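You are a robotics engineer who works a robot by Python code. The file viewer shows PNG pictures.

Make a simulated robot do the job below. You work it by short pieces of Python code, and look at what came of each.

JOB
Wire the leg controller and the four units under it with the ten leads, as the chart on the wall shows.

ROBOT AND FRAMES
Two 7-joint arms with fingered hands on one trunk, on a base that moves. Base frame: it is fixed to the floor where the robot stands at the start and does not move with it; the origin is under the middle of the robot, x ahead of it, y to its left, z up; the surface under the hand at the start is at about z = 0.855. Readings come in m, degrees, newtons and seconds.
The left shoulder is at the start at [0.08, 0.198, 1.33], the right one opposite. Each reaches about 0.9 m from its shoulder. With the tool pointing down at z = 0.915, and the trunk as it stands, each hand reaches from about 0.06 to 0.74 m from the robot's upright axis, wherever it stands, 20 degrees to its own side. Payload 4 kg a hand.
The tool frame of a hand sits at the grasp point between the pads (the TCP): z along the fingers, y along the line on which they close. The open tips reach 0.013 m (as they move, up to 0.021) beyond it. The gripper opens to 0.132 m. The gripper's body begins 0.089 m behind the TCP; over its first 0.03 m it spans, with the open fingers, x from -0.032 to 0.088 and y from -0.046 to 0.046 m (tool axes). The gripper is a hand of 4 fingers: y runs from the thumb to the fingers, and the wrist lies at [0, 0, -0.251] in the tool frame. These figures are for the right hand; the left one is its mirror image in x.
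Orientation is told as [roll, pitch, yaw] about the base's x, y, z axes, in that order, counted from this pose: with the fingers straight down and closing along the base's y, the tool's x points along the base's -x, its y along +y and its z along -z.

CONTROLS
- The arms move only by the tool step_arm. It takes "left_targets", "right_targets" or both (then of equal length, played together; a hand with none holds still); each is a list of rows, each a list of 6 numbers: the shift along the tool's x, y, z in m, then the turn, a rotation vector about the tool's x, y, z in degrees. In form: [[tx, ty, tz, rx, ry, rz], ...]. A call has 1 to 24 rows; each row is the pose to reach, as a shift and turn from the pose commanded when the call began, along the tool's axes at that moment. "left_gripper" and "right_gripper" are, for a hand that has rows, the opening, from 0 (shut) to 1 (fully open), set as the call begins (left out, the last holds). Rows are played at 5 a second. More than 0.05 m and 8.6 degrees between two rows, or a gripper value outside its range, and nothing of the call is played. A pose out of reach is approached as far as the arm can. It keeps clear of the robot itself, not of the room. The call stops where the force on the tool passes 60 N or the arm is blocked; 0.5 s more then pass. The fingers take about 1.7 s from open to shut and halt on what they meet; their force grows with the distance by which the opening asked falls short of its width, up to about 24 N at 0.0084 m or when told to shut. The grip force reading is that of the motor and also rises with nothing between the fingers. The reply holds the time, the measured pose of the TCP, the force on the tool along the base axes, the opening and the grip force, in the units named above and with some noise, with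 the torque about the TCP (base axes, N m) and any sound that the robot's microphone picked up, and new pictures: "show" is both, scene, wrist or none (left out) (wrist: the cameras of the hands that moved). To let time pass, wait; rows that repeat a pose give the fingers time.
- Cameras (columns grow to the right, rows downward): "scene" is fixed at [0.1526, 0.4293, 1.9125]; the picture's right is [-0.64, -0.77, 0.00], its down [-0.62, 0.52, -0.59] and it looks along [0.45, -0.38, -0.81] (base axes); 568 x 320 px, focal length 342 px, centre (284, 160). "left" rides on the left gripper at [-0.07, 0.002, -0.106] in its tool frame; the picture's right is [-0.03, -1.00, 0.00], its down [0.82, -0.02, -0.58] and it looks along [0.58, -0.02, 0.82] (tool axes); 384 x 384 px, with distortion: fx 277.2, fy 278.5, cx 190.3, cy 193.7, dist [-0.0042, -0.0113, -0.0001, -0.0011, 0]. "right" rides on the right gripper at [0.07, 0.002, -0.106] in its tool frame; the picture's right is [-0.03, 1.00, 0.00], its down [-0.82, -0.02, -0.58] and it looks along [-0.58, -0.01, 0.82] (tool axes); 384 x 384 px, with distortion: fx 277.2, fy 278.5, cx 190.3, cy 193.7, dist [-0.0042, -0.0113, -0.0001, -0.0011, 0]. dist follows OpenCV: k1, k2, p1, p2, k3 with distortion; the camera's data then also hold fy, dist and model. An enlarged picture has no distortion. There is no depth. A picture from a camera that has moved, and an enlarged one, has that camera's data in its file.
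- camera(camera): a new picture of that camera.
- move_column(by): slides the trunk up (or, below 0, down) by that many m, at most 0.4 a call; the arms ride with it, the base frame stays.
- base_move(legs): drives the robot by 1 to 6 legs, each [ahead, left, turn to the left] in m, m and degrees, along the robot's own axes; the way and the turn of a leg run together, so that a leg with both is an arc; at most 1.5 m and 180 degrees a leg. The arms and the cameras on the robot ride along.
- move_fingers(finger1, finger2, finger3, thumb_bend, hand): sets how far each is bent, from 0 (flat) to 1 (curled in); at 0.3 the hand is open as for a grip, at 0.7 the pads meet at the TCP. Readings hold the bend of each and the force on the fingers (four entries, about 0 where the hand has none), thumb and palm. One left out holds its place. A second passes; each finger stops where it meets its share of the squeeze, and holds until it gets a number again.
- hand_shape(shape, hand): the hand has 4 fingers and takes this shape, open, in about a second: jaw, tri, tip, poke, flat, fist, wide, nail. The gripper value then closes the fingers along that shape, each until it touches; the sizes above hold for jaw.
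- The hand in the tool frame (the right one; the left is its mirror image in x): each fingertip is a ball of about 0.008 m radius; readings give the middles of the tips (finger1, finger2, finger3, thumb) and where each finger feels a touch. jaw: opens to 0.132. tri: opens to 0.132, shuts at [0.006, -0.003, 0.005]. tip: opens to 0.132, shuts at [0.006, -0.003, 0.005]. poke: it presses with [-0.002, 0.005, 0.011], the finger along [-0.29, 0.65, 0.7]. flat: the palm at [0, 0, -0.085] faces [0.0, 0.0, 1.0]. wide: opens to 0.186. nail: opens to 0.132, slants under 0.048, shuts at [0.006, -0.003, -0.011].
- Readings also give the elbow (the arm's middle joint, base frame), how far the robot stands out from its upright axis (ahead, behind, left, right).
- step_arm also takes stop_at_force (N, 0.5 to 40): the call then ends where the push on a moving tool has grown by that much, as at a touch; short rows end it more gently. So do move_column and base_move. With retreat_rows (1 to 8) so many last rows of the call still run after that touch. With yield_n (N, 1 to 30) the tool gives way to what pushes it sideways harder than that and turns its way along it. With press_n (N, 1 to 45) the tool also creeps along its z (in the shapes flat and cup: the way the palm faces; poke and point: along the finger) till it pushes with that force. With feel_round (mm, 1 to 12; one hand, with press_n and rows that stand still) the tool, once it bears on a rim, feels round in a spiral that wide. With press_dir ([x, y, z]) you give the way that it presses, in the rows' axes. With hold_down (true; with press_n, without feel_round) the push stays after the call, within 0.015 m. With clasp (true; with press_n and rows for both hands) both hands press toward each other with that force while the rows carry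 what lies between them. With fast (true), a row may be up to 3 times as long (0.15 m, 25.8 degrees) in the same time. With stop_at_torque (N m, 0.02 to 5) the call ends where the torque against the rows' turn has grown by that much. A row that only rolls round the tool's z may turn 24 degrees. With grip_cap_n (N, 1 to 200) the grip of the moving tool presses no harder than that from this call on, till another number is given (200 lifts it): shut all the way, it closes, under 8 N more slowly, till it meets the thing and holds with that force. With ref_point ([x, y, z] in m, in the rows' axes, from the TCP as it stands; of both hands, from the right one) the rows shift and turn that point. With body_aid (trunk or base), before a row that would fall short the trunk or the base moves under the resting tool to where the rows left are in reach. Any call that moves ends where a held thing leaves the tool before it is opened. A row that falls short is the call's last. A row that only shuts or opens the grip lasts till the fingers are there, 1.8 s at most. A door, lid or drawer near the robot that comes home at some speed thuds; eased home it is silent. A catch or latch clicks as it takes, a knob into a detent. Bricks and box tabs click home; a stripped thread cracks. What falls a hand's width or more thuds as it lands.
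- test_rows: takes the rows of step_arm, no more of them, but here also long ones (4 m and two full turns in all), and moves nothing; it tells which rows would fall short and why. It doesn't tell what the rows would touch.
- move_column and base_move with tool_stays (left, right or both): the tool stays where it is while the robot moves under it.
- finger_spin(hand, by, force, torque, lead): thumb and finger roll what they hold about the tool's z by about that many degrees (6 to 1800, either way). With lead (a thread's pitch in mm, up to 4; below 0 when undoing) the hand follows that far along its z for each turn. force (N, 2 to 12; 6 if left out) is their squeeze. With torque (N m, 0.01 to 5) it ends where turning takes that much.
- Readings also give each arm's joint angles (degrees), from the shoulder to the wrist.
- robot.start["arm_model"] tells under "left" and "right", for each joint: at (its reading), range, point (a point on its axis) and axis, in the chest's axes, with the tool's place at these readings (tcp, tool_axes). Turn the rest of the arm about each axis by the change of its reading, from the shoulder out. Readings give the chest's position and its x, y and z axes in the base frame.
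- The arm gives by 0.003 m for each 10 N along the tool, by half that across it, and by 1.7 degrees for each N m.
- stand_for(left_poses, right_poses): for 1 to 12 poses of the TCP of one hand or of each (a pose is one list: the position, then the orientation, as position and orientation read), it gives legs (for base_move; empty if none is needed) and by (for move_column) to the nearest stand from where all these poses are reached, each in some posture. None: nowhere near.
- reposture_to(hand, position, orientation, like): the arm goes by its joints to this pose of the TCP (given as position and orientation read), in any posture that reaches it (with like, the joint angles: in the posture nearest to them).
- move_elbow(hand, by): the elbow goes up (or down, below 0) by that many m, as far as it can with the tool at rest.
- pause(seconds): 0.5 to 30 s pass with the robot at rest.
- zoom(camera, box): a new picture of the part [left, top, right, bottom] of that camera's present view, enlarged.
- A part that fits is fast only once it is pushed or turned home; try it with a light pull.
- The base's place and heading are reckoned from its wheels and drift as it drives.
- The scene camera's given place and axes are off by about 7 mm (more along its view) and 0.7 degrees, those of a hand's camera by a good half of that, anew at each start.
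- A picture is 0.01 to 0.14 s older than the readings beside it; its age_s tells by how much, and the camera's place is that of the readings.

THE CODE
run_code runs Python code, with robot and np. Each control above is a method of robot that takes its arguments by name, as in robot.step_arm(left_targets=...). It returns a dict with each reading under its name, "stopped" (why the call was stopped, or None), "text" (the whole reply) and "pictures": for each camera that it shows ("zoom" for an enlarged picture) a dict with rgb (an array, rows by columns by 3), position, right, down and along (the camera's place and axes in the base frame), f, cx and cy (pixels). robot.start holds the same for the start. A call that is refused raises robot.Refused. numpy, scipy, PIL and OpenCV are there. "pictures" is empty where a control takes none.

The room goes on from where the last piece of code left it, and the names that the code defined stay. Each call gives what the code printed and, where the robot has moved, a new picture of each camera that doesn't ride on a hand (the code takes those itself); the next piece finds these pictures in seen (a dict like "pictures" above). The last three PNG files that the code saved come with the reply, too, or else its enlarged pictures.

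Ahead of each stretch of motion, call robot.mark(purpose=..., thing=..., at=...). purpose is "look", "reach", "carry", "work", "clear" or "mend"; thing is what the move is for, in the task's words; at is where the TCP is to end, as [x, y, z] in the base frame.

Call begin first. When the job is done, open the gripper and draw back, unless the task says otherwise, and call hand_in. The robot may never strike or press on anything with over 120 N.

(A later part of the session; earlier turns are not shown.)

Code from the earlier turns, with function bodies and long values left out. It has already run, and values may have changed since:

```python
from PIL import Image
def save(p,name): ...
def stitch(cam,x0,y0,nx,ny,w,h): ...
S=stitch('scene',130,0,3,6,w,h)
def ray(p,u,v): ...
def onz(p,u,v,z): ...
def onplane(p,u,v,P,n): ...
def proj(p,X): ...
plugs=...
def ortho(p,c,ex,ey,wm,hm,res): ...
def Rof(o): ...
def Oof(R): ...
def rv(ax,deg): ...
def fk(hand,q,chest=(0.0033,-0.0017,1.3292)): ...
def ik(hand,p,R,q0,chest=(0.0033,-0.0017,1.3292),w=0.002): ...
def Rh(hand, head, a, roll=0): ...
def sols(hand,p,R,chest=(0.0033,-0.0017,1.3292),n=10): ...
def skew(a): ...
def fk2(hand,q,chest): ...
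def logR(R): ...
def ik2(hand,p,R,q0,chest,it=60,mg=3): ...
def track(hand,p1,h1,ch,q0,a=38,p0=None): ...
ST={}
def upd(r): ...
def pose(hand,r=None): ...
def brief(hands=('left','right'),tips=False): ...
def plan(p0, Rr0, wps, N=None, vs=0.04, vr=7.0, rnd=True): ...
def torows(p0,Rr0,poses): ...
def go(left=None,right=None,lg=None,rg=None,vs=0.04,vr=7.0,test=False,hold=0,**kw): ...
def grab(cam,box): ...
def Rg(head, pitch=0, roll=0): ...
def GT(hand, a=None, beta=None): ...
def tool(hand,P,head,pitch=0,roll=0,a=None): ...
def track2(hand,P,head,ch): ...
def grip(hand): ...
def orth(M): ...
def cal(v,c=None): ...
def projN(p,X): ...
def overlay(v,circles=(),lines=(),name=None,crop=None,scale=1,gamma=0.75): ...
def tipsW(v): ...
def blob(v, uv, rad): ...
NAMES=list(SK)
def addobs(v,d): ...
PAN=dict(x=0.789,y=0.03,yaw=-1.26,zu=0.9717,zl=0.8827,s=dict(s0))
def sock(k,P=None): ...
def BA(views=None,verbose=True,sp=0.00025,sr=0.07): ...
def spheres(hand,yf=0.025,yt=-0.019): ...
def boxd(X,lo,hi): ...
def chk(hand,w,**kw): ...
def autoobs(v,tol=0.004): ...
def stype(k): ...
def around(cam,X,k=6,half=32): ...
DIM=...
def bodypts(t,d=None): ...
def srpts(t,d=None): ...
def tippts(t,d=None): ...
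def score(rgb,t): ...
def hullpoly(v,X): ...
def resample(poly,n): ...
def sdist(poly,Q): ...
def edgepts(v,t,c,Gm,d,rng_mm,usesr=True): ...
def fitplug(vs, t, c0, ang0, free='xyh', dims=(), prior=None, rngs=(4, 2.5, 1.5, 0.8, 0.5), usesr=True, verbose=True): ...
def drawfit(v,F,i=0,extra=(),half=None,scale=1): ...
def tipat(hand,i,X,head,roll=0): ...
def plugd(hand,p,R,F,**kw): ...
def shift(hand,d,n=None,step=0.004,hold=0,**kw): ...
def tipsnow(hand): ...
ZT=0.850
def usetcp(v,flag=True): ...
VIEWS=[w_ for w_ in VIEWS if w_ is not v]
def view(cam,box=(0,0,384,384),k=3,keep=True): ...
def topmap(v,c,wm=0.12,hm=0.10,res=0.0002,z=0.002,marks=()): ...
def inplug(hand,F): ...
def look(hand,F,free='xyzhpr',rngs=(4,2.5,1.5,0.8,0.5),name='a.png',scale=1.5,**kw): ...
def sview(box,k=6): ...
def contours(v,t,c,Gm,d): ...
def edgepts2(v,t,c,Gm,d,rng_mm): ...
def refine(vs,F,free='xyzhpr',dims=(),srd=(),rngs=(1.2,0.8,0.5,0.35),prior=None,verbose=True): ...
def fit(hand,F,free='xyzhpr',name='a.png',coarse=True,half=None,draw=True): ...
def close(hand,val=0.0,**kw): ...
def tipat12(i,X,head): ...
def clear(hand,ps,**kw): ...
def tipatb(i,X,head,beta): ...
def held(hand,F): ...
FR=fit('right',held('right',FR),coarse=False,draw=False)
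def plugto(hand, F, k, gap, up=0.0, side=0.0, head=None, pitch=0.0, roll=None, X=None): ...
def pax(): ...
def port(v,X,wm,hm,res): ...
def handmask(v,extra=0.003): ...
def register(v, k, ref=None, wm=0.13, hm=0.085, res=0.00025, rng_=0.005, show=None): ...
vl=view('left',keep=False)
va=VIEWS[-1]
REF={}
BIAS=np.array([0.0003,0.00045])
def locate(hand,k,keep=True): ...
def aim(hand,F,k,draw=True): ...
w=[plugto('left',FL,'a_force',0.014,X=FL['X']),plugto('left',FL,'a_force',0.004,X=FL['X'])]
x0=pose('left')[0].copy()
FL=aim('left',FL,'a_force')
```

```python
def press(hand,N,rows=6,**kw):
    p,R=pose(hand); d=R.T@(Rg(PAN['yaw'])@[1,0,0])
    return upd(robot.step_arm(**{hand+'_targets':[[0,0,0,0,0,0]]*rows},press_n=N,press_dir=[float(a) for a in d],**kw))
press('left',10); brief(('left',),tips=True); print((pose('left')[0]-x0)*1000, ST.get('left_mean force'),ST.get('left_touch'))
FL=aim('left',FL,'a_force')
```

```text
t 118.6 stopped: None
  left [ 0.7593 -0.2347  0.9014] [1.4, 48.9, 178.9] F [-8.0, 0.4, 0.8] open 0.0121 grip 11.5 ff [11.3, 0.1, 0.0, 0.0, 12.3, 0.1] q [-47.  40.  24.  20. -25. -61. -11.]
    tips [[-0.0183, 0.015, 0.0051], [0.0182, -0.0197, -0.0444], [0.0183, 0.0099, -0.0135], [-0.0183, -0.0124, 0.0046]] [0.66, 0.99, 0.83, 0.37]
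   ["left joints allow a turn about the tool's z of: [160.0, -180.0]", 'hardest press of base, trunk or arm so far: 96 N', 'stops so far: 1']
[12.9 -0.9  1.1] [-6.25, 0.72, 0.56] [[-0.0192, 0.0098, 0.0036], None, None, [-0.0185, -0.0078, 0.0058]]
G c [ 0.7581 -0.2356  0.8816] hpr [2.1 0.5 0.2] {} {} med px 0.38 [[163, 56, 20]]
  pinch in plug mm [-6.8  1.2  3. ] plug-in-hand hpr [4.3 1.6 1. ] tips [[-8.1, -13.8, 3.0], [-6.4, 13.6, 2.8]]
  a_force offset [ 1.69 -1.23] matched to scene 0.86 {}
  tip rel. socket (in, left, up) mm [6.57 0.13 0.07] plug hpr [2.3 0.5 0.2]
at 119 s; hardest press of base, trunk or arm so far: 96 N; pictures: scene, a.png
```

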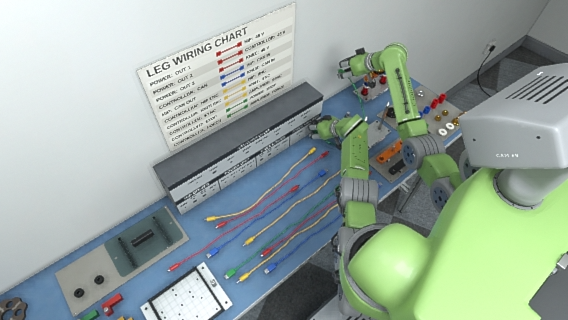

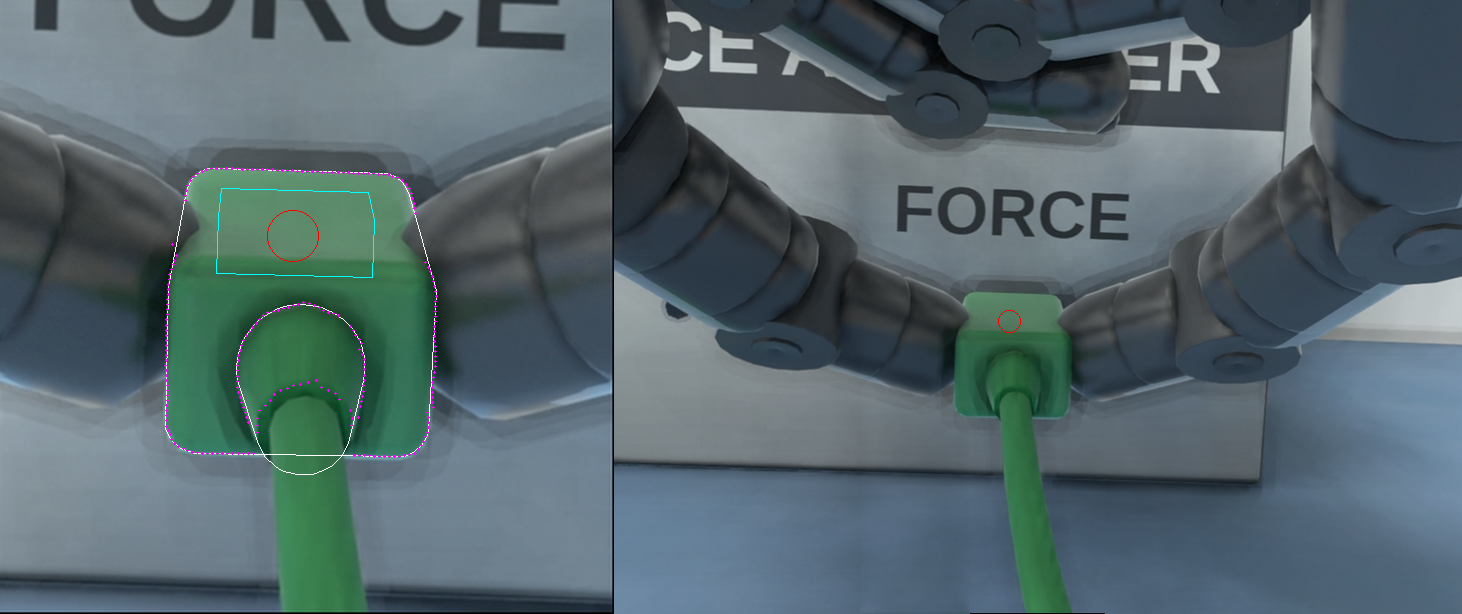

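```python
u,v_=proj(cal(dict(cam='scene',C0=S['C0'],M0=S['M0'],f=342.3,cx=284,cy=160)),sock('a_force')+[-0.01,0,0])
s=sview([u-25,v_-20,u+25,v_+20],k=6); Image.fromarray(s['rgb'][:,:320]).resize((1120,1120),Image.LANCZOS).save('a.png')
# depth of the panel from the scale of the lettering
v=view('left',(40,40,344,260),k=3,keep=False); x_=PAN['x']; 
def paneldepth(v,k):
    out=[]; C=v['position'].copy(); ds=np.arange(-0.006,0.0061,0.0015)
    for dx in ds:
        w_=dict(v); ray_=sock(k)+[0,0,0.018]-C; w_['position']=C-ray_/ray_[0]*dx; w_['tcp']=(v['tcp'][0]-ray_/ray_[0]*dx,v['tcp'][1])
        out.append(register(w_,k)[1])
    out=np.array(out); i=int(np.clip(out.argmax(),2,len(ds)-3)); c_=np.polyfit(ds[i-2:i+3],out[i-2:i+3],2); return -c_[1]/2/c_[0],out
print(paneldepth(v,'a_force')); print(paneldepth(VIEWS[5],'k_canin')); print(paneldepth(VIEWS[4],'p_1'))
```

```text
(np.float64(0.001665423591748221), array([0.6506, 0.7218, 0.784 , 0.8332, 0.8587, 0.8717, 0.8664, 0.8391, 0.8084]))
(np.float64(0.00016961424753570301), array([0.5887, 0.6956, 0.8085, 0.9035, 0.9417, 0.9115, 0.8373, 0.745 , 0.6521]))
(np.float64(0.002274119455566866), array([0.5395, 0.5332, 0.5527, 0.6503, 0.8007, 0.8783, 0.8799, 0.7971, 0.6718]))
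at 119 s; hardest press of base, trunk or arm so far: 96 N; pictures: a.png
```

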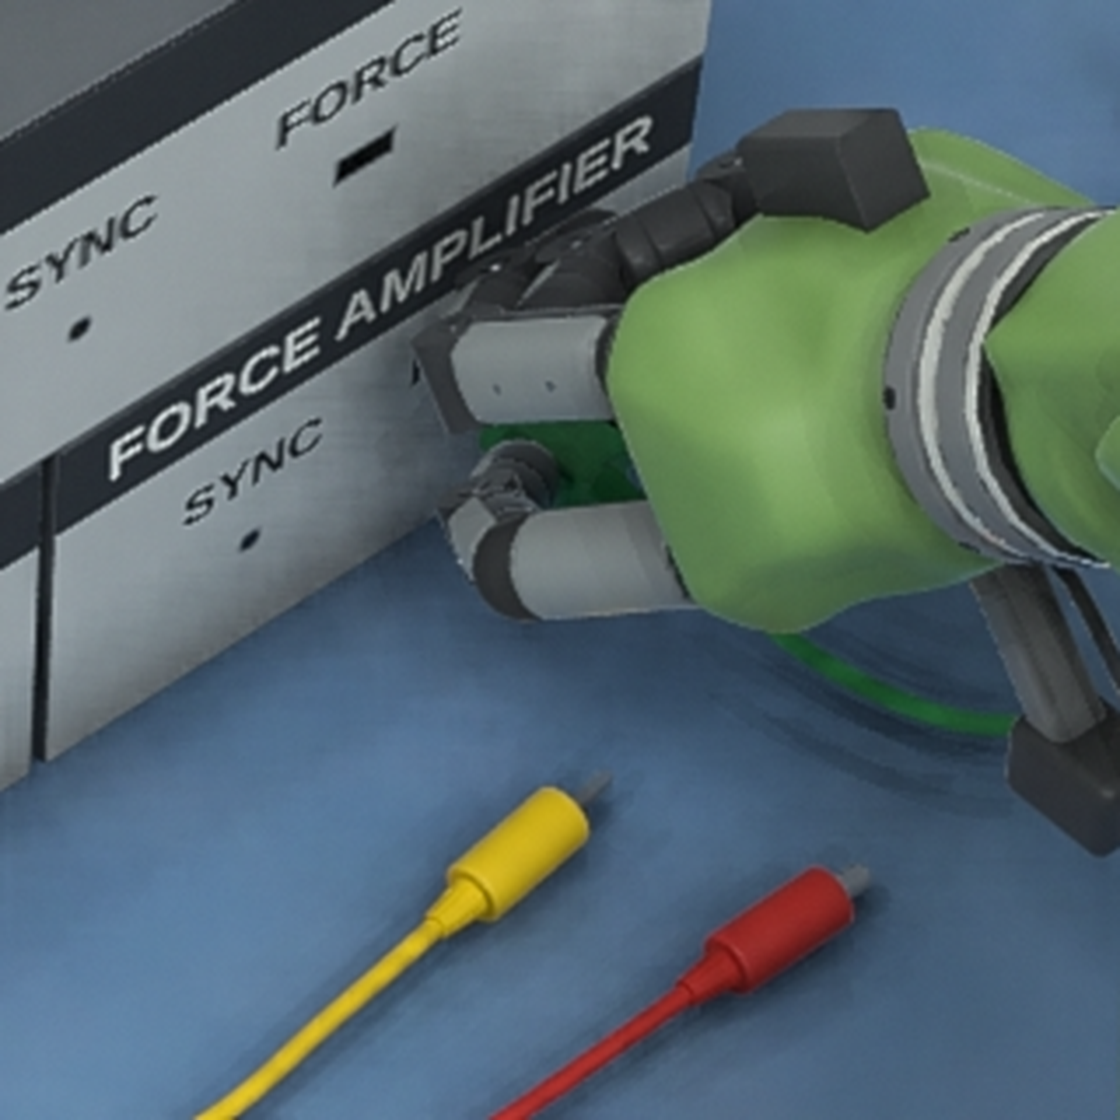

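```python
press('left',15,rows=8); brief(('left',),tips=True); print((pose('left')[0]-x0)*1000, ST.get('left_mean force'),ST.get('left_touch'),ST['left_ft_torque'])
FL=aim('left',FL,'a_force')
v=view('left',(40,40,344,260),k=3,keep=False); print(paneldepth(v,'a_force')[0])
s=sview([u-25,v_-20,u+25,v_+20],k=6)
Fh=dict(FL,c=sock('a_force')-[0.013,0,0],G=Rg(PAN['yaw']))
Image.fromarray(drawfit(s,Fh,None,half=400,scale=6)).save('b.png')
```

```text
t 120.6 stopped: None
  left [ 0.7644 -0.2346  0.9003] [1.3, 48.8, 178.8] F [-12.9, 0.4, 1.0] open 0.0122 grip 12.7 ff [11.4, 0.0, 0.0, 0.0, 13.2, 0.1] q [-47.  42.  21.  19. -26. -60. -11.]
    tips [[-0.0183, 0.015, 0.0051], [0.0182, -0.0197, -0.0444], [0.0175, 0.0116, -0.0151], [-0.0195, -0.0118, 0.0035]] [0.66, 0.99, 0.83, 0.38]
   ["left joints allow a turn about the tool's z of: [160.0, -180.0]", 'heard: snap', 'hardest press of base, trunk or arm so far: 96 N', 'stops so far: 1']
[18.  -0.8  0. ] [-10.69, 0.7, 0.87] [[-0.0191, 0.0093, 0.0039], None, None, [-0.0178, -0.0071, 0.0057]] [0.04, 0.16, -0.01]
G c [ 0.7624 -0.2355  0.8808] hpr [3.1 1.3 0.2] {} {} med px 0.39 [[163, 55, 20]]
  pinch in plug mm [-6.   1.3  2.7] plug-in-hand hpr [5.2 2.5 0.9] tips [[-7.5, -13.6, 2.8], [-7.0, 13.3, 2.4]]
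  a_force offset [ 1.49 -0.72] matched to scene 0.87 {'a_sync': [1.93, -1.15]}
  tip rel. socket (in, left, up) mm [10.84  0.37  0.15] plug hpr [3.3 1.3 0.2]
0.0020632031565163173
at 121 s; hardest press of base, trunk or arm so far: 96 N; pictures: scene, a.png, b.png
```

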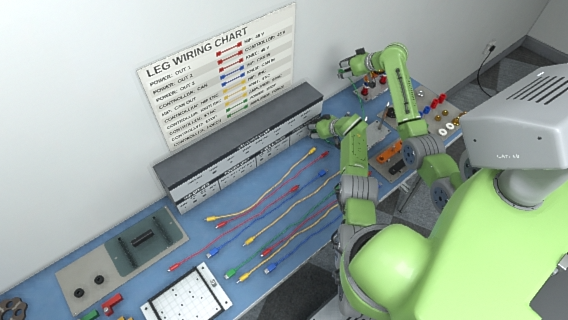

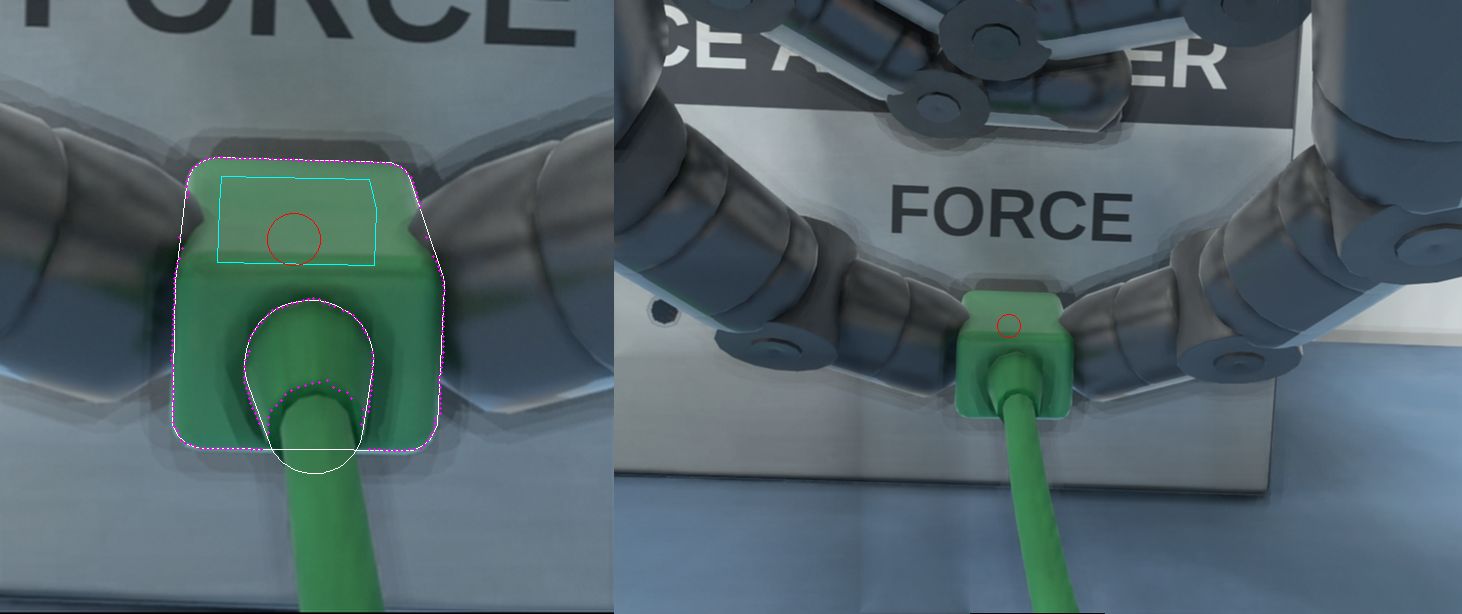

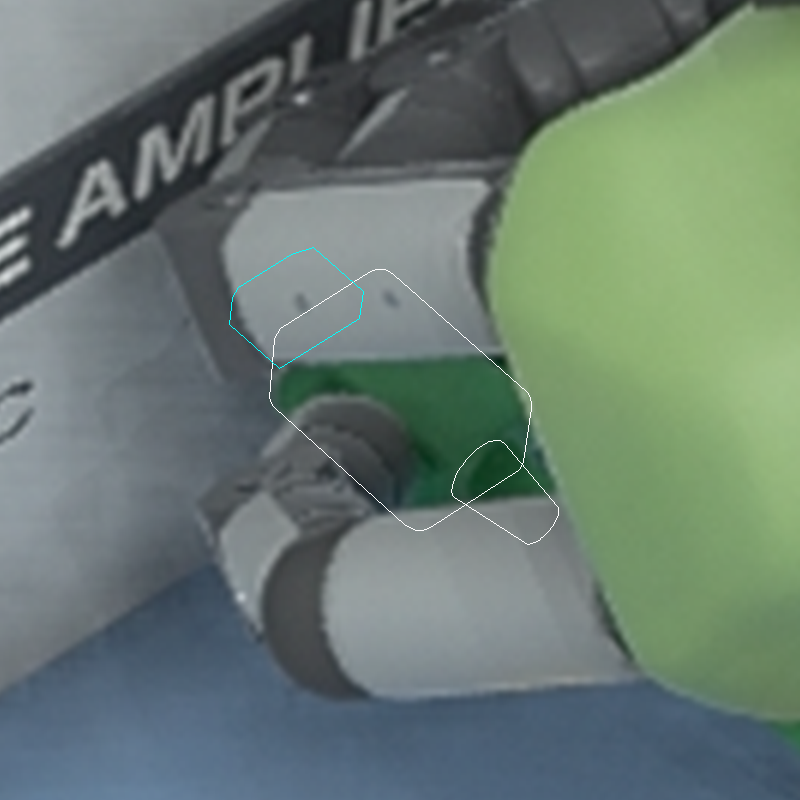

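```python
def pull(hand,N=2.5,rows=6):
    p,R=pose(hand); d=R.T@(Rg(PAN['yaw'])@[-1,0,0])
    upd(robot.step_arm(**{hand+'_targets':[[0,0,0,0,0,0]]*rows},press_n=N,press_dir=[float(a) for a in d]))
    print('pull: moved mm',((pose(hand)[0]-p)*1000).round(1),'F',ST[hand+'_contact_force'],'mean',ST.get(hand+'_mean force'),[l for l in ST['text'].split('\n') if 'heard' in l],ST['stopped'])
robot.mark(purpose='work',thing='green plug in AMPLIFIER: FORCE, light pull',at=list(ST['left_position']))
pull('left'); FL=aim('left',FL,'a_force',draw=False)
```

```text
pull: moved mm [-2.4  0.9  0.5] F [5.6, -0.3, -0.2] mean [1.43, 0.19, 0.09] [] None
G c [ 0.7631 -0.2347  0.881 ] hpr [0.2 2.2 0.9] {} {} med px 0.31 [[152, 50, 21]]
  pinch in plug mm [-8.9  1.   3.2] plug-in-hand hpr [2.2 2.9 1.9] tips [[-9.6, -13.9, 3.4], [-8.7, 13.7, 2.7]]
  a_force offset [ 1.6  -1.24] matched to scene 0.87 {}
  tip rel. socket (in, left, up) mm [11.56  0.2   0.17] plug hpr [0.4 2.2 0.9]
at 122 s; hardest press of base, trunk or arm so far: 96 N; pictures: scene, 593_zoom.png, 594_zoom.png, 595_zoom.png
```

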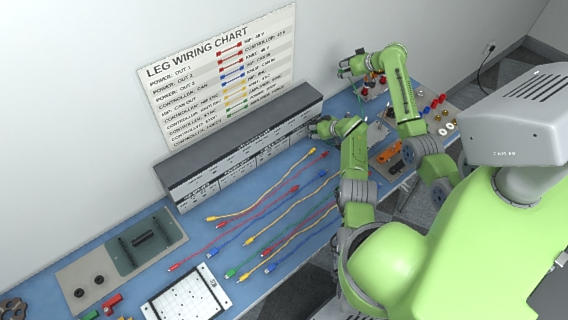

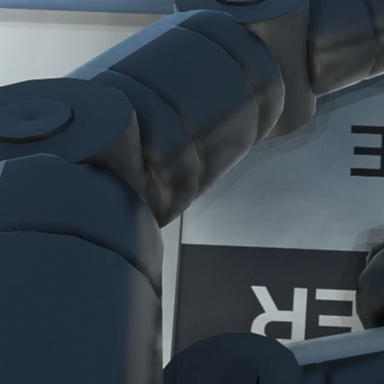

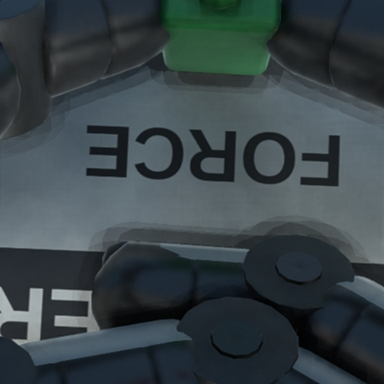

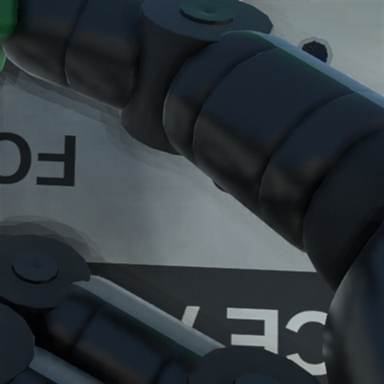

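```python
robot.mark(purpose='clear',thing='green plug in AMPLIFIER: FORCE',at=(pose('left')[0]+[-0.03,0,0.04]).tolist())
upd(robot.move_fingers(finger1=0.6,thumb_bend=0.56,hand='left')); brief(('left',),tips=True)
v=view('left',k=2,keep=False); overlay(v,name='a.png')
```

```text
t 123.1 stopped: None
  left [ 0.7596 -0.234   0.8997] [1.4, 49.1, 179.0] F [0.1, -0.2, 0.0] open 0.0337 grip 0.1 ff [0.1, 0.1, 0.0, 0.1, 0.0, 0.0] q [-47.  39.  25.  20. -25. -61. -11.]
    tips [[-0.0187, 0.025, 0.0048], [0.0174, -0.0187, -0.0446], [0.0182, 0.0108, -0.0166], [-0.0194, -0.0236, 0.0045]] [0.6, 1.0, 0.84, 0.39]
   ['hardest press of base, trunk or arm so far: 96 N', 'stops so far: 1']
at 123 s; hardest press of base, trunk or arm so far: 96 N; pictures: scene, a.png
```

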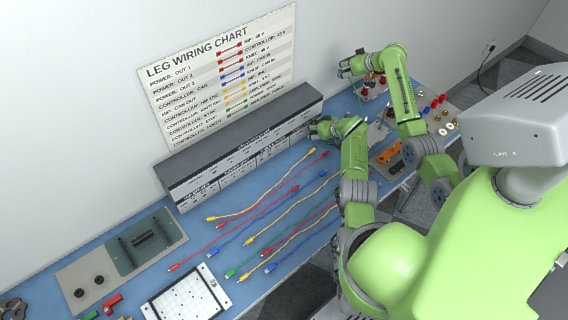

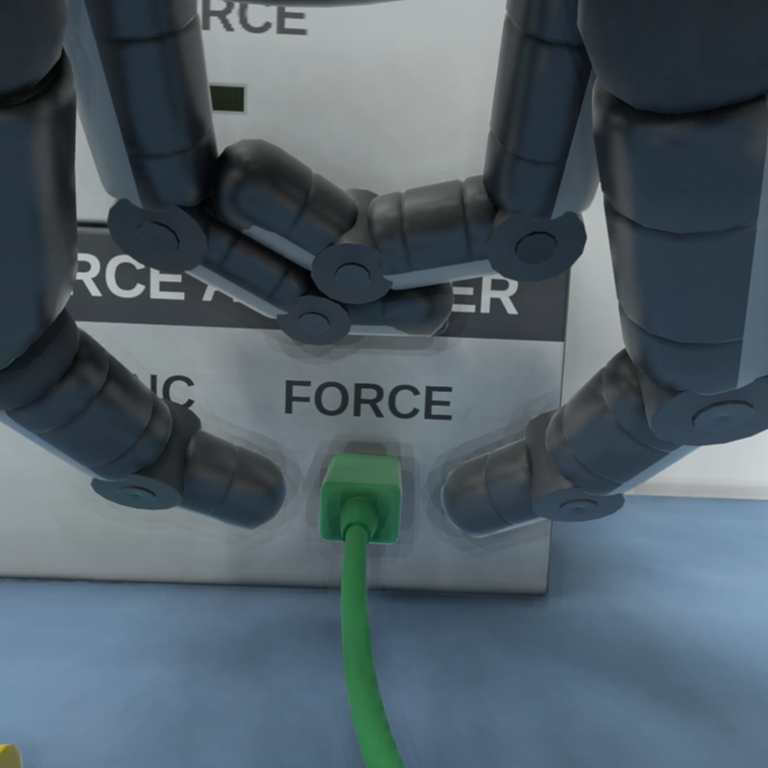

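```python
upd(robot.move_fingers(finger3=1.0,hand='right'))
P,hd,_,_=grip('left')
wl=[tool('left',P+[-0.03,0,0.035],0),tool('left',[0.69,-0.10,0.96],5),tool('left',[0.68,0.10,0.96],30),tool('left',[0.68,0.25,0.91],62)]
wr=[tool('right',[0.79,-0.40,1.06],0),tool('right',[0.72,-0.36,1.06],0),tool('right',[0.70,-0.26,1.03],0),plugto('right',FR,'c_force',0.045,up=-0.003)]
chk('left',wl); chk('right',wr); go(left=wl,right=wr,test=True)
```

```text
left clearance mm {'panel': (8.0, 'f3_0'), 'table': (28.8, 'f1_0')}
right clearance mm {}
15 rows: every row is in reach
left fingertips at the last pose, as now bent (base frame): [[0.702, 0.238, 0.908], [0.656, 0.246, 0.968], [0.693, 0.251, 0.95], [0.658, 0.26, 0.908]]
right fingertips at the last pose, as now bent (base frame): [[0.697, -0.181, 0.971], [0.685, -0.214, 1.03], [0.706, -0.183, 1.011], [0.7, -0.208, 0.97]]
at 124 s; hardest press of base, trunk or arm so far: 96 N; pictures: scene
```

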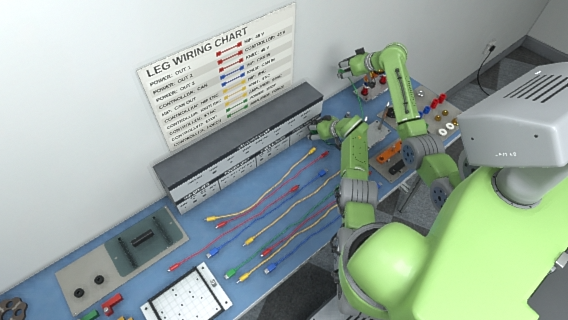

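```python
robot.mark(purpose='carry',thing='green plug to CONTROLLER: FORCE',at=wr[-1][0].tolist())
go(left=wl,right=wr,lg=0.3,hold=1); brief(tips=True)
FR=aim('right',FR,'c_force')
s=sview([180,100,380,260],k=4); Image.fromarray(s['rgb']).save('c.png')
```

```text
t 128.5 stopped: None
  left [0.6839 0.258  0.9247] [0.2, 49.6, -117.7] F [0.2, 0.0, -0.3] open 0.0401 grip 0.1 ff [0.0, 0.0, 0.0, 0.0, 0.0, 0.0] q [ -15.  -12.   65.   47.  -15. -105.   17.]
    tips [[-0.0182, 0.027, 0.0056], [0.018, 0.0278, 0.0045], [0.0178, -0.0269, 0.0053], [-0.0189, -0.0278, 0.0051]] [0.58, 0.58, 0.58, 0.58]
  right [ 0.7066 -0.1932  0.9879] [0.0, -49.9, 2.7] F [-0.7, 0.6, 0.5] open 0.0112 grip 22.6 ff [22.5, 0.0, 0.0, 0.0, 22.4, 0.1] q [  1. -27.  62.  83.  26. -80. -71.]
    tips [[0.0176, 0.0123, 0.0037], [-0.0181, -0.0188, -0.0442], [-0.0178, 0.0107, -0.015], [0.0182, -0.0139, 0.007]] [0.68, 0.99, 0.83, 0.38]
   ["left joints allow a turn about the tool's z of: [190.0, -150.0]", "right joints allow a turn about the tool's z of: [250.0, -100.0]", 'hardest press of base, trunk or arm so far: 96 N', 'stops so far: 1']
G c [ 0.7069 -0.1931  0.9668] hpr [1.8 0.1 0.1] {} {} med px 0.35 [[146, 50, 21]]
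  pinch in plug mm [-8.  -0.1  4.1] plug-in-hand hpr [-0.9  0.2  0.2] tips [[-9.0, 12.1, 5.2], [-6.4, -14.0, 2.7]]
  c_force offset [0.25 0.11] seen {'k_enc': [-0.11, 0.4], 'a_sync': [0.13, 0.53]}
  tip rel. socket (in, left, up) mm [-44.81   1.95  -3.38] plug hpr [2.  0.1 0.1]
at 129 s; hardest press of base, trunk or arm so far: 96 N; pictures: scene, a.png, c.png
```

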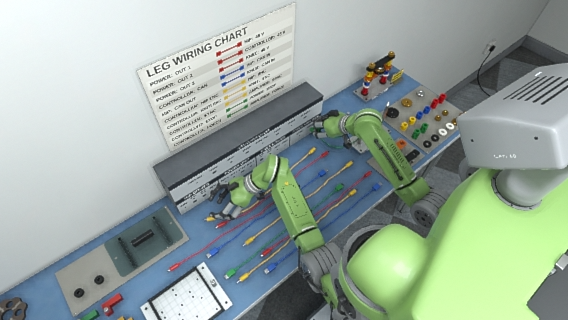

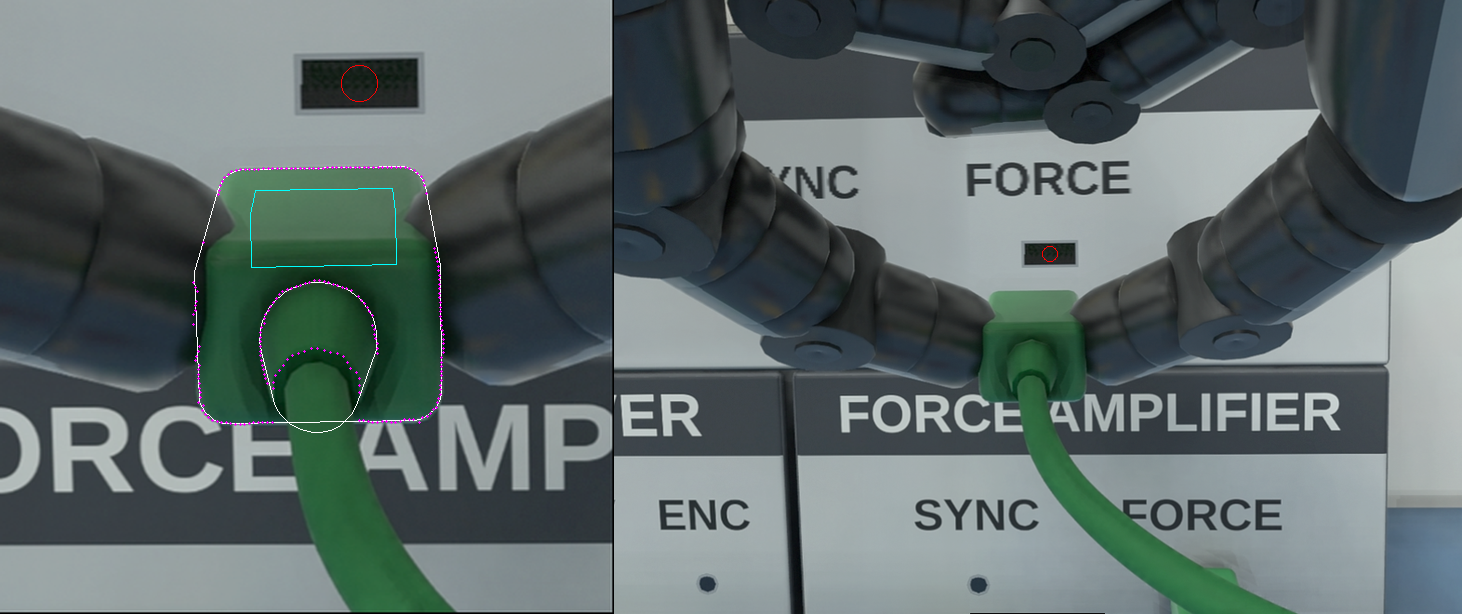

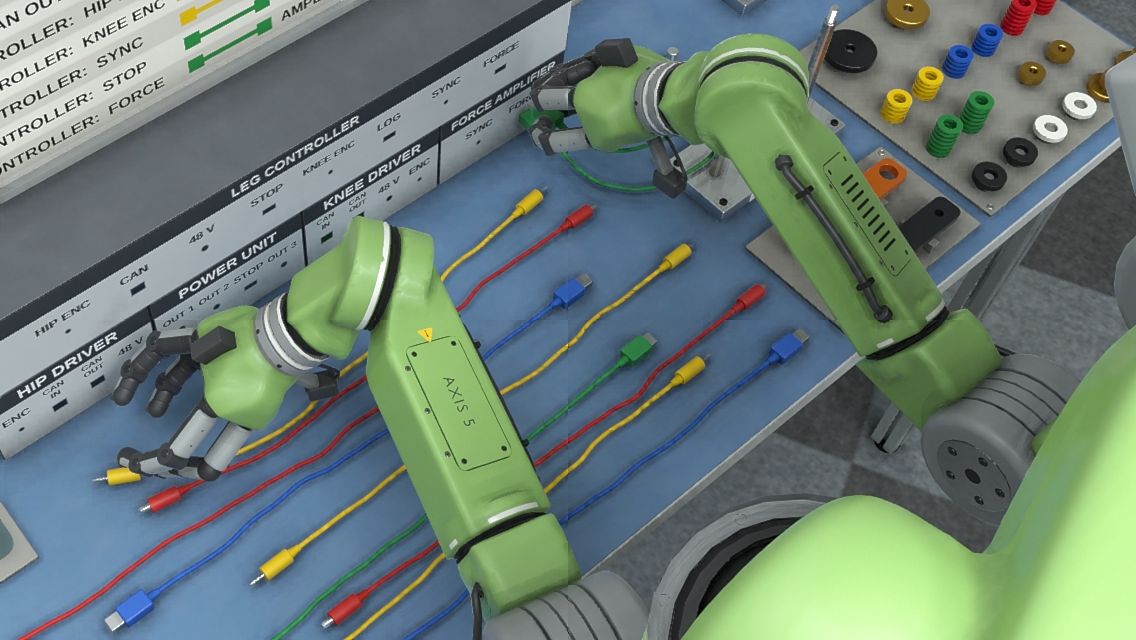

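```python
w=[plugto('right',FR,'c_force',0.02,X=FR['X']),plugto('right',FR,'c_force',0.004,X=FR['X'])]; chk('right',w,yf=0.014,yt=-0.014)
go(right=w,vs=0.015,hold=2); brief(('right',))
FR=aim('right',FR,'c_force')
```

```text
right clearance mm {'panel': (17.0, 'f3_0')}
t 129.9 stopped: None
  right [ 0.7485 -0.1953  0.9905] [-0.1, -49.7, 0.7] F [-0.1, -0.9, 0.4] open 0.0112 grip 22.6 ff [22.4, 0.0, 0.0, 0.0, 22.5, 0.1] q [  0. -18.  60.  75.  23. -80. -68.]
   ["right joints allow a turn about the tool's z of: [240.0, -100.0]", 'hardest press of base, trunk or arm so far: 96 N', 'stops so far: 1']
G c [ 0.7485 -0.1952  0.9695] hpr [-0.  0. -0.] {} {} med px 0.29 [[148, 54, 21]]
  pinch in plug mm [-7.8 -0.2  4. ] plug-in-hand hpr [-0.6  0.3  0.1] tips [[-8.7, 12.1, 5.2], [-6.3, -14.1, 2.6]]
  c_force offset [0.26 0.79] matched to earlier view 0.83 | scene [0.32 0.94] 0.88 {}
  tip rel. socket (in, left, up) mm [-3.15 -0.72 -0.01] plug hpr [ 0.2  0.  -0. ]
at 130 s; hardest press of base, trunk or arm so far: 96 N; pictures: scene, a.png
```

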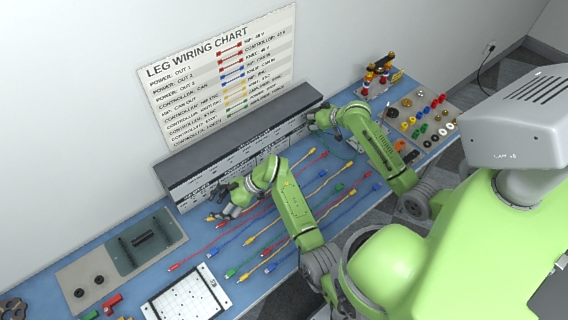

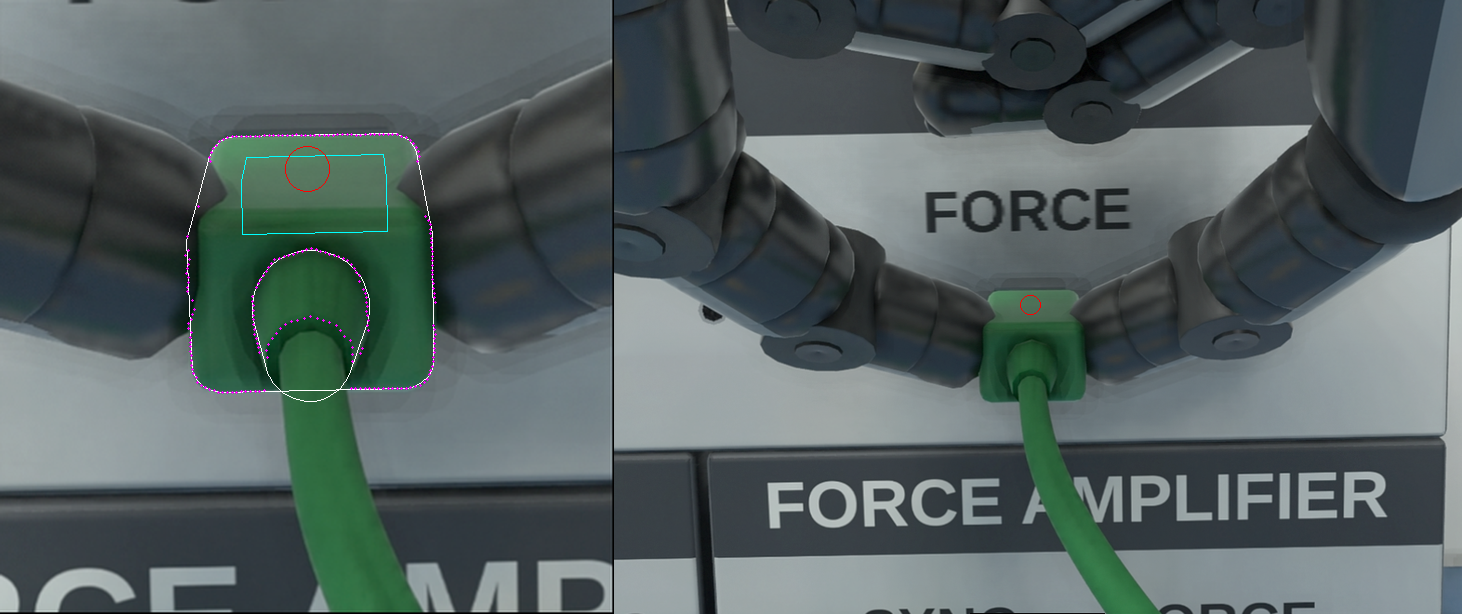

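```python
def heard(): return [l for l in ST['text'].split('\n') if 'heard' in l]
def enter(hand,F,k,N=4.0):
    p,R=pose(hand); Gn=Rg(PAN['yaw']); e=F['e']; tl=DIM[F['t']]['tl']; tot=-e[0]+tl+0.004
    xs=np.arange(0.001,tot+0.001,0.002); rows=[np.r_[R.T@Gn@[x,-e[1],-e[2]],0,0,0].tolist() for x in xs]
    robot.mark(purpose='work',thing=NAME[F['t']]+' plug into '+LBL[k],at=(p+Gn@[tot-0.003,-e[1],-e[2]]).tolist())
    upd(robot.step_arm(**{hand+'_targets':rows},stop_at_force=N)); print('enter: moved',((pose(hand)[0]-p)*1000).round(1),'F',ST[hand+'_contact_force'],heard(),(ST['stopped'] or '')[:18],'of',len(rows))
    return aim(hand,F,k)
def home(hand,F,k,N=15,rows=8):
    p,R=pose(hand); press(hand,N,rows=rows); h=heard(); print('home: moved',((pose(hand)[0]-p)*1000).round(1),'F',ST[hand+'_contact_force'],'ff',ST[hand+'_finger forces'],h,ST['stopped'])
    F=aim(hand,F,k); F['snap']=bool(h); return F
NAME={'G':'green','Y':'yellow','R':'red','B':'blue'}
LBL={k:{'c':'CONTROLLER','h':'HIP','p':'POWER','k':'KNEE','a':'AMPLIFIER'}[k[0]]+': '+{'hipenc':'HIP ENC','can':'CAN','48':'48 V','stop':'STOP','kneeenc':'KNEE ENC','log':'LOG','sync':'SYNC','force':'FORCE','enc':'ENC','canin':'CAN IN','canout':'CAN OUT','1':'OUT 1','2':'OUT 2','3':'OUT 3'}[k[2:]] for k in NAMES}
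FR=enter('right',FR,'c_force')
if FR['e'][0]>0.003: FR=home('right',FR,'c_force')
```

```text
enter: moved [7.9 1.2 0.1] F [0.0, 1.1, -0.3] [] stopped in row 8 ( of 9
G c [ 0.7565 -0.1939  0.9695] hpr [ 0.2 -0.2 -0. ] {} {} med px 0.26 [[150, 48, 20]]
  pinch in plug mm [-8.  -0.2  4.1] plug-in-hand hpr [-0.5  0.1 -0. ] tips [[-8.8, 12.0, 5.3], [-8.5, -14.2, 3.8]]
  c_force offset [-0.1   0.85] matched to earlier view 0.80 | scene [-0.03  1.  ] 0.88 {'c_sync': [-0.12, 0.75]}
  tip rel. socket (in, left, up) mm [ 4.83  0.36 -0.09] plug hpr [ 0.4 -0.2 -0. ]
home: moved [ 6.8 -0.6  1. ] F [-8.6, 0.1, 0.3] ff [25.1, 0.1, 0.1, 0.0, 24.6, 0.0] ['heard: snap'] None
G c [ 0.7622 -0.1945  0.9706] hpr [ 0.2 -0.6  0.8] {} {} med px 0.30 [[147, 54, 20]]
  pinch in plug mm [-7.  -0.3  4. ] plug-in-hand hpr [-0.8 -0.1  0.7] tips [[-7.9, 12.0, 5.0], [-7.1, -12.2, 4.2]]
  c_force offset [ 0.38 -0.3 ] matched to earlier view 0.76 | scene [ 0.45 -0.15] 0.88 {'c_sync': [0.36, -0.48]}
  tip rel. socket (in, left, up) mm [10.56  0.28 -0.21] plug hpr [ 0.4 -0.6  0.8]
at 134 s; hardest press of base, trunk or arm so far: 96 N; pictures: scene, a.png
```

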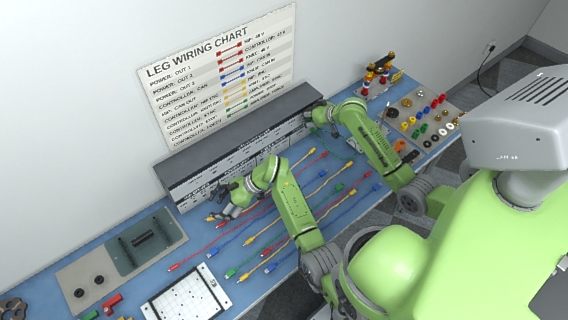

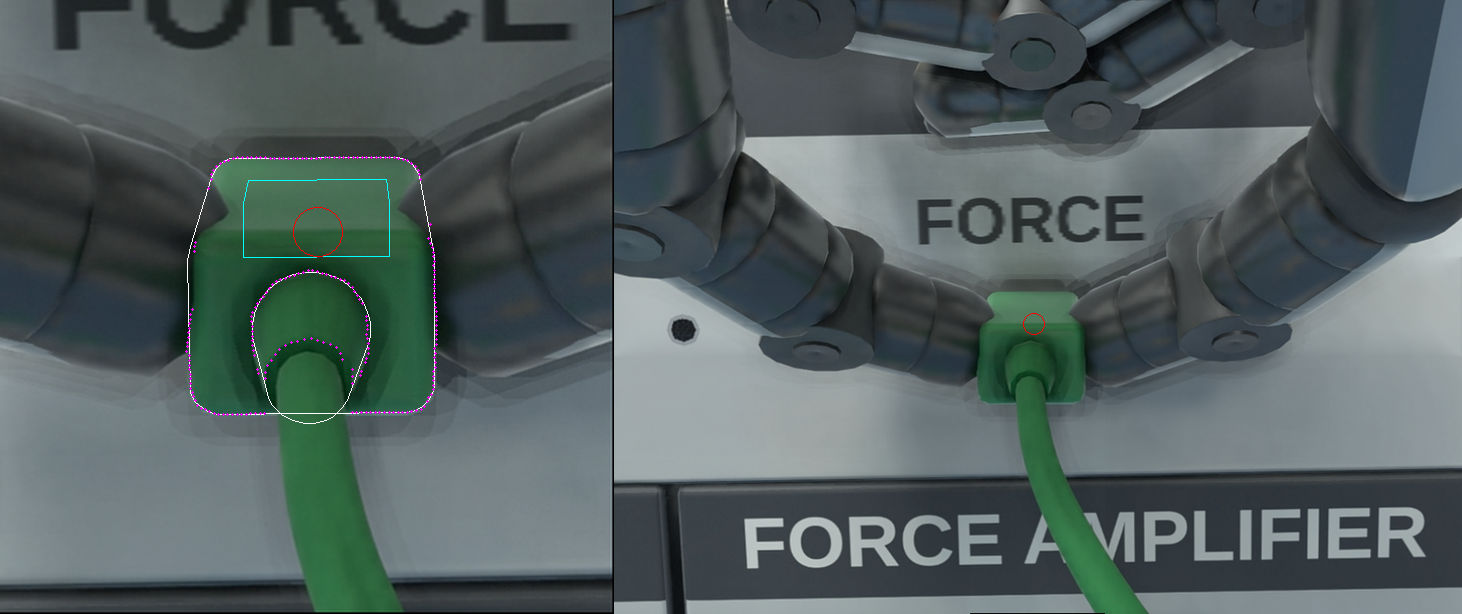

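```python
DONE={'a_force':'G'}
def release(hand,F,k,f1=0.6,th=0.56,N=1.5):
    robot.mark(purpose='work',thing=NAME[F['t']]+' plug in '+LBL[k]+', light pull',at=list(ST[hand+'_position']))
    pull(hand,N=N,rows=5); F=aim(hand,F,k,draw=False)
    ok=F['e'][0]>DIM[F['t']]['tl']-0.0015
    if not ok: print('NOT HOME?'); return F
    robot.mark(purpose='clear',thing=NAME[F['t']]+' plug in '+LBL[k],at=(pose(hand)[0]+[-0.03,0,0.03]).tolist())
    upd(robot.move_fingers(finger1=f1,thumb_bend=th,hand=hand)); brief((hand,),tips=True); DONE[k]=F['t']; return F
FR=release('right',FR,'c_force')
s=sview([180,120,360,240],k=6)
def scenefit(s,t,c0,hd):
    F=fitplug([s],t,[c0[0],c0[1],ZT+0.0065],[hd,0,0],free='xyh',rngs=(8,5,3,2,1.2,1.0)); return F
Image.fromarray(topmap(s,[0.62,0.05],wm=0.8,hm=0.36,res=0.0006,z=0.006)).save('b.png')
v=view('left',k=2,keep=False); overlay(v,name='a.png')
```

```text
pull: moved mm [-2.   0.7 -1.6] F [2.1, -0.2, -0.4] mean [-0.54, -0.33, 0.4] [] None
G c [ 0.762  -0.1939  0.9691] hpr [0.1 1.7 0.2] {} {} med px 0.29 [[152, 48, 20]]
  pinch in plug mm [-8.4 -0.2  4.1] plug-in-hand hpr [-0.6  1.7  0.1] tips [[-9.2, 12.1, 5.3], [-6.3, -14.2, 3.1]]
  c_force offset [-0.19  0.53] matched to earlier view 0.80 | scene [-0.14  0.68] 0.88 {'c_sync': [-0.37, 0.44]}
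  tip rel. socket (in, left, up) mm [10.28  0.29  0.01] plug hpr [0.3 1.7 0.2]
t 136.2 stopped: None
  right [ 0.7602 -0.1953  0.9906] [0.0, -49.8, 0.7] F [0.6, -1.3, -0.6] open 0.0355 grip 0.1 ff [0.0, 0.0, 0.0, 0.0, 0.0, 0.0] q [ -0. -15.  59.  72.  23. -79. -68.]
    tips [[0.0178, 0.0251, 0.0048], [-0.0182, -0.0191, -0.0451], [-0.0179, 0.0123, -0.0165], [0.018, -0.0256, 0.0036]] [0.6, 1.0, 0.84, 0.39]
   ['hardest press of base, trunk or arm so far: 96 N', 'stops so far: 1']
at 136 s; hardest press of base, trunk or arm so far: 96 N; pictures: scene, b.png, a.png
```

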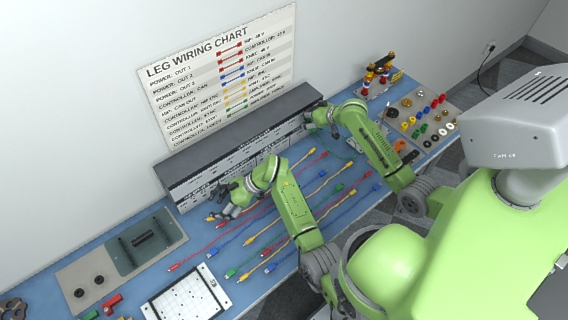

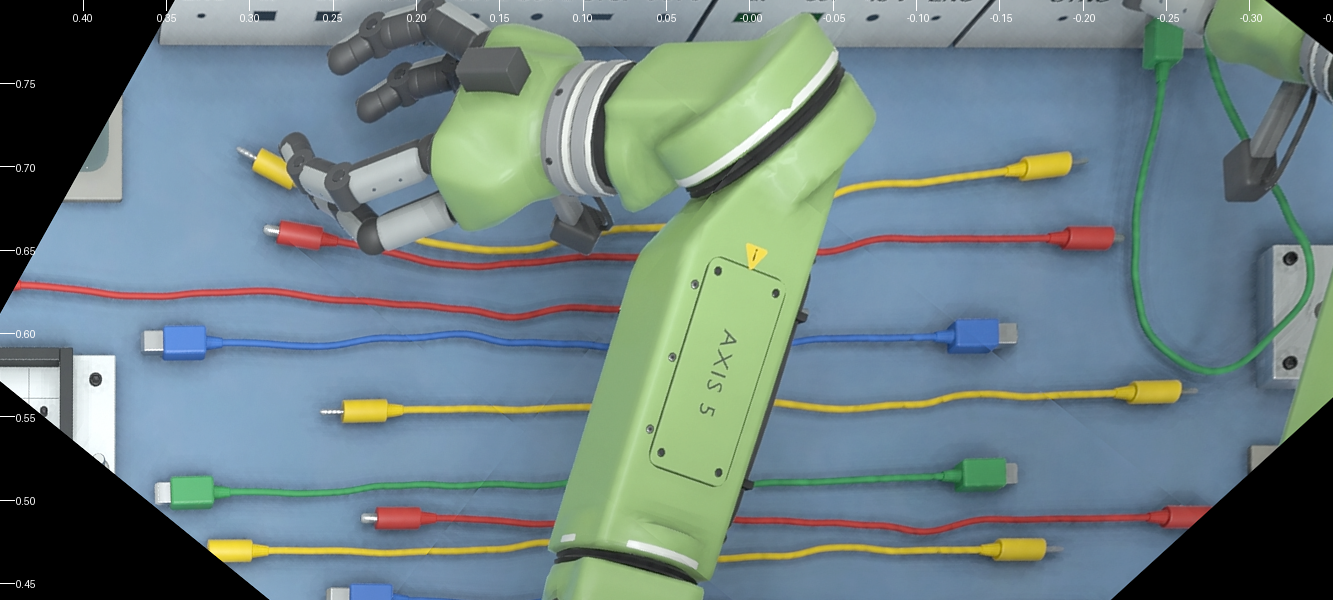

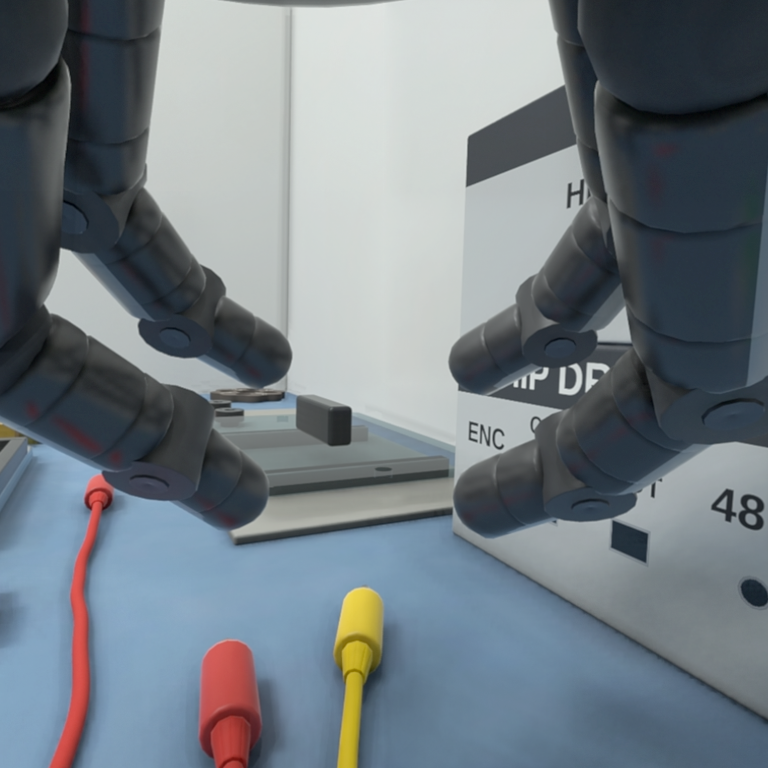

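```python
BA(sp=0.0007,sr=0.1,verbose=3)
for t,c0,hd in(('Y',[0.70,0.287],58),('R',[0.659,0.269],83)):
    v=around('left',[c0[0],c0[1],0.8565],k=5,half=38)
    F=fitplug([v],t,[c0[0],c0[1],0.8565],[hd,0,0],free='xyh',rngs=(8,5,3,2,1.2))
    F=refine([v],F,free='xyzh',rngs=(1.5,1,0.7,0.5))
    F2=refine([v],F,free='xyzhp',dims=('W','r'),rngs=(1,0.7,0.5))
    globals()['F'+t]=F; Image.fromarray(drawfit(v,F,0,scale=2)).save('a.png' if t=='Y' else 'b.png')
for k,hd in(('Y1R',-88),('R1R',-90),('Y2L',90),('R3L',90),('B1L',90),('B1R',-90),('G2L',90)):
    F=fitplug([S],k[0],onz(S,plugs[k][0]+150,plugs[k][1]+700,0.8565),[hd,0,0],free='xyh',dims=('L','W'),rngs=(3,2,1.5,1.2))
```

```text
left [-5.12  1.92  3.92 -0.17  0.09 -0.35] +- [0.65 0.67 1.23 0.14 0.23 0.1 ]
right [-2.78  2.16 -4.45  0.01  0.29 -0.04] +- [0.87 0.95 1.52 0.34 0.27 0.16]
scene [ 0.24  7.54  1.92 -0.21  0.11 -0.92] +- [4.09 2.93 4.2  0.13 0.19 0.19]
{'x': 0.775, 'yaw': -0.2235, 'zu': 0.9703, 'zl': 0.8804} [0.0015 0.0023 0.0007 0.0008]
{'c_hipenc': 0.2674, 'c_can': 0.2016, 'c_48': 0.1355, 'c_stop': 0.0695, 'c_kneeenc': 0.0035, 'c_log': -0.0625, 'c_sync': -0.1285, 'c_force': -0.1944, 'h_enc': 0.3321, 'h_canin': 0.295, 'h_canout': 0.2581, 'h_48': 0.2212, 'p_1': 0.1722, 'p_2': 0.1352, 'p_stop': 0.0981, 'p_3': 0.0611, 'k_canin': 0.0121, 'k_canout': -0.0248, 'k_48': -0.062, 'k_enc': -0.0988, 'a_sync': -0.1733, 'a_force': -0.2334}
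(5, 'left', 4, 'rms px 0.07 max 0.1', [0.1, -0.22, 0.48, -0.04, -0.03, -0.01])
(6, 'right', 3, 'rms px 0.04 max 0.1', [0.12, 0.05, 0.1, -0.0, -0.01, 0.01])
(7, 'scene', 22, 'rms px 0.08 max 0.2', None)
Y c [0.6976 0.2865 0.8565] head/pitch/roll [62.5  0.   0. ] {} med px 1.00 [139]
Y c [0.6979 0.2872 0.856 ] hpr [62.5  0.   0. ] {} {} med px 0.48 [[175, 62, 9]]
Y c [0.6959 0.2829 0.8586] hpr [62.5 -0.1  0. ] {'W': 12.64, 'r': 1.03} {} med px 0.28 [[173, 62, 19]]
R c [0.6575 0.2723 0.8565] head/pitch/roll [80.6  0.   0. ] {} med px 1.27 [144]
R c [0.6576 0.2726 0.8561] hpr [80.7  0.   0. ] {} {} med px 0.69 [[174, 62, 7]]
R c [0.6568 0.269  0.8587] hpr [80.6 -0.3  0. ] {'W': 12.7, 'r': 1.1} {} med px 0.34 [[172, 61, 14]]
Y c [ 0.7001 -0.1613  0.8565] head/pitch/roll [-92.5   0.    0. ] {'L': np.float64(25.77), 'W': np.float64(12.59)} med px 0.09 [159]
R c [ 0.658  -0.2021  0.8565] head/pitch/roll [-90.4   0.    0. ] {'L': np.float64(25.82), 'W': np.float64(12.32)} med px 0.10 [158]
Y c [0.5534 0.2316 0.8565] head/pitch/roll [91.3  0.   0. ] {'L': np.float64(25.13), 'W': np.float64(12.57)} med px 0.08 [166]
R c [0.4891 0.2114 0.8565] head/pitch/roll [90.  0.  0.] {'L': np.float64(24.65), 'W': np.float64(12.58)} med px 0.06 [165]
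B c [0.5945 0.3398 0.8565] head/pitch/roll [90.3  0.   0. ] {'L': np.float64(25.24), 'W': np.float64(17.14)} med px 0.14 [172]
B c [ 0.5981 -0.1333  0.8565] head/pitch/roll [-89.5   0.    0. ] {'L': np.float64(25.82), 'W': np.float64(17.13)} med px 0.10 [161]
G c [0.5046 0.3353 0.8565] head/pitch/roll [91.1  0.   0. ] {'L': np.float64(25.22), 'W': np.float64(16.63)} med px 0.09 [171]
at 136 s; hardest press of base, trunk or arm so far: 96 N; pictures: a.png, b.png
```

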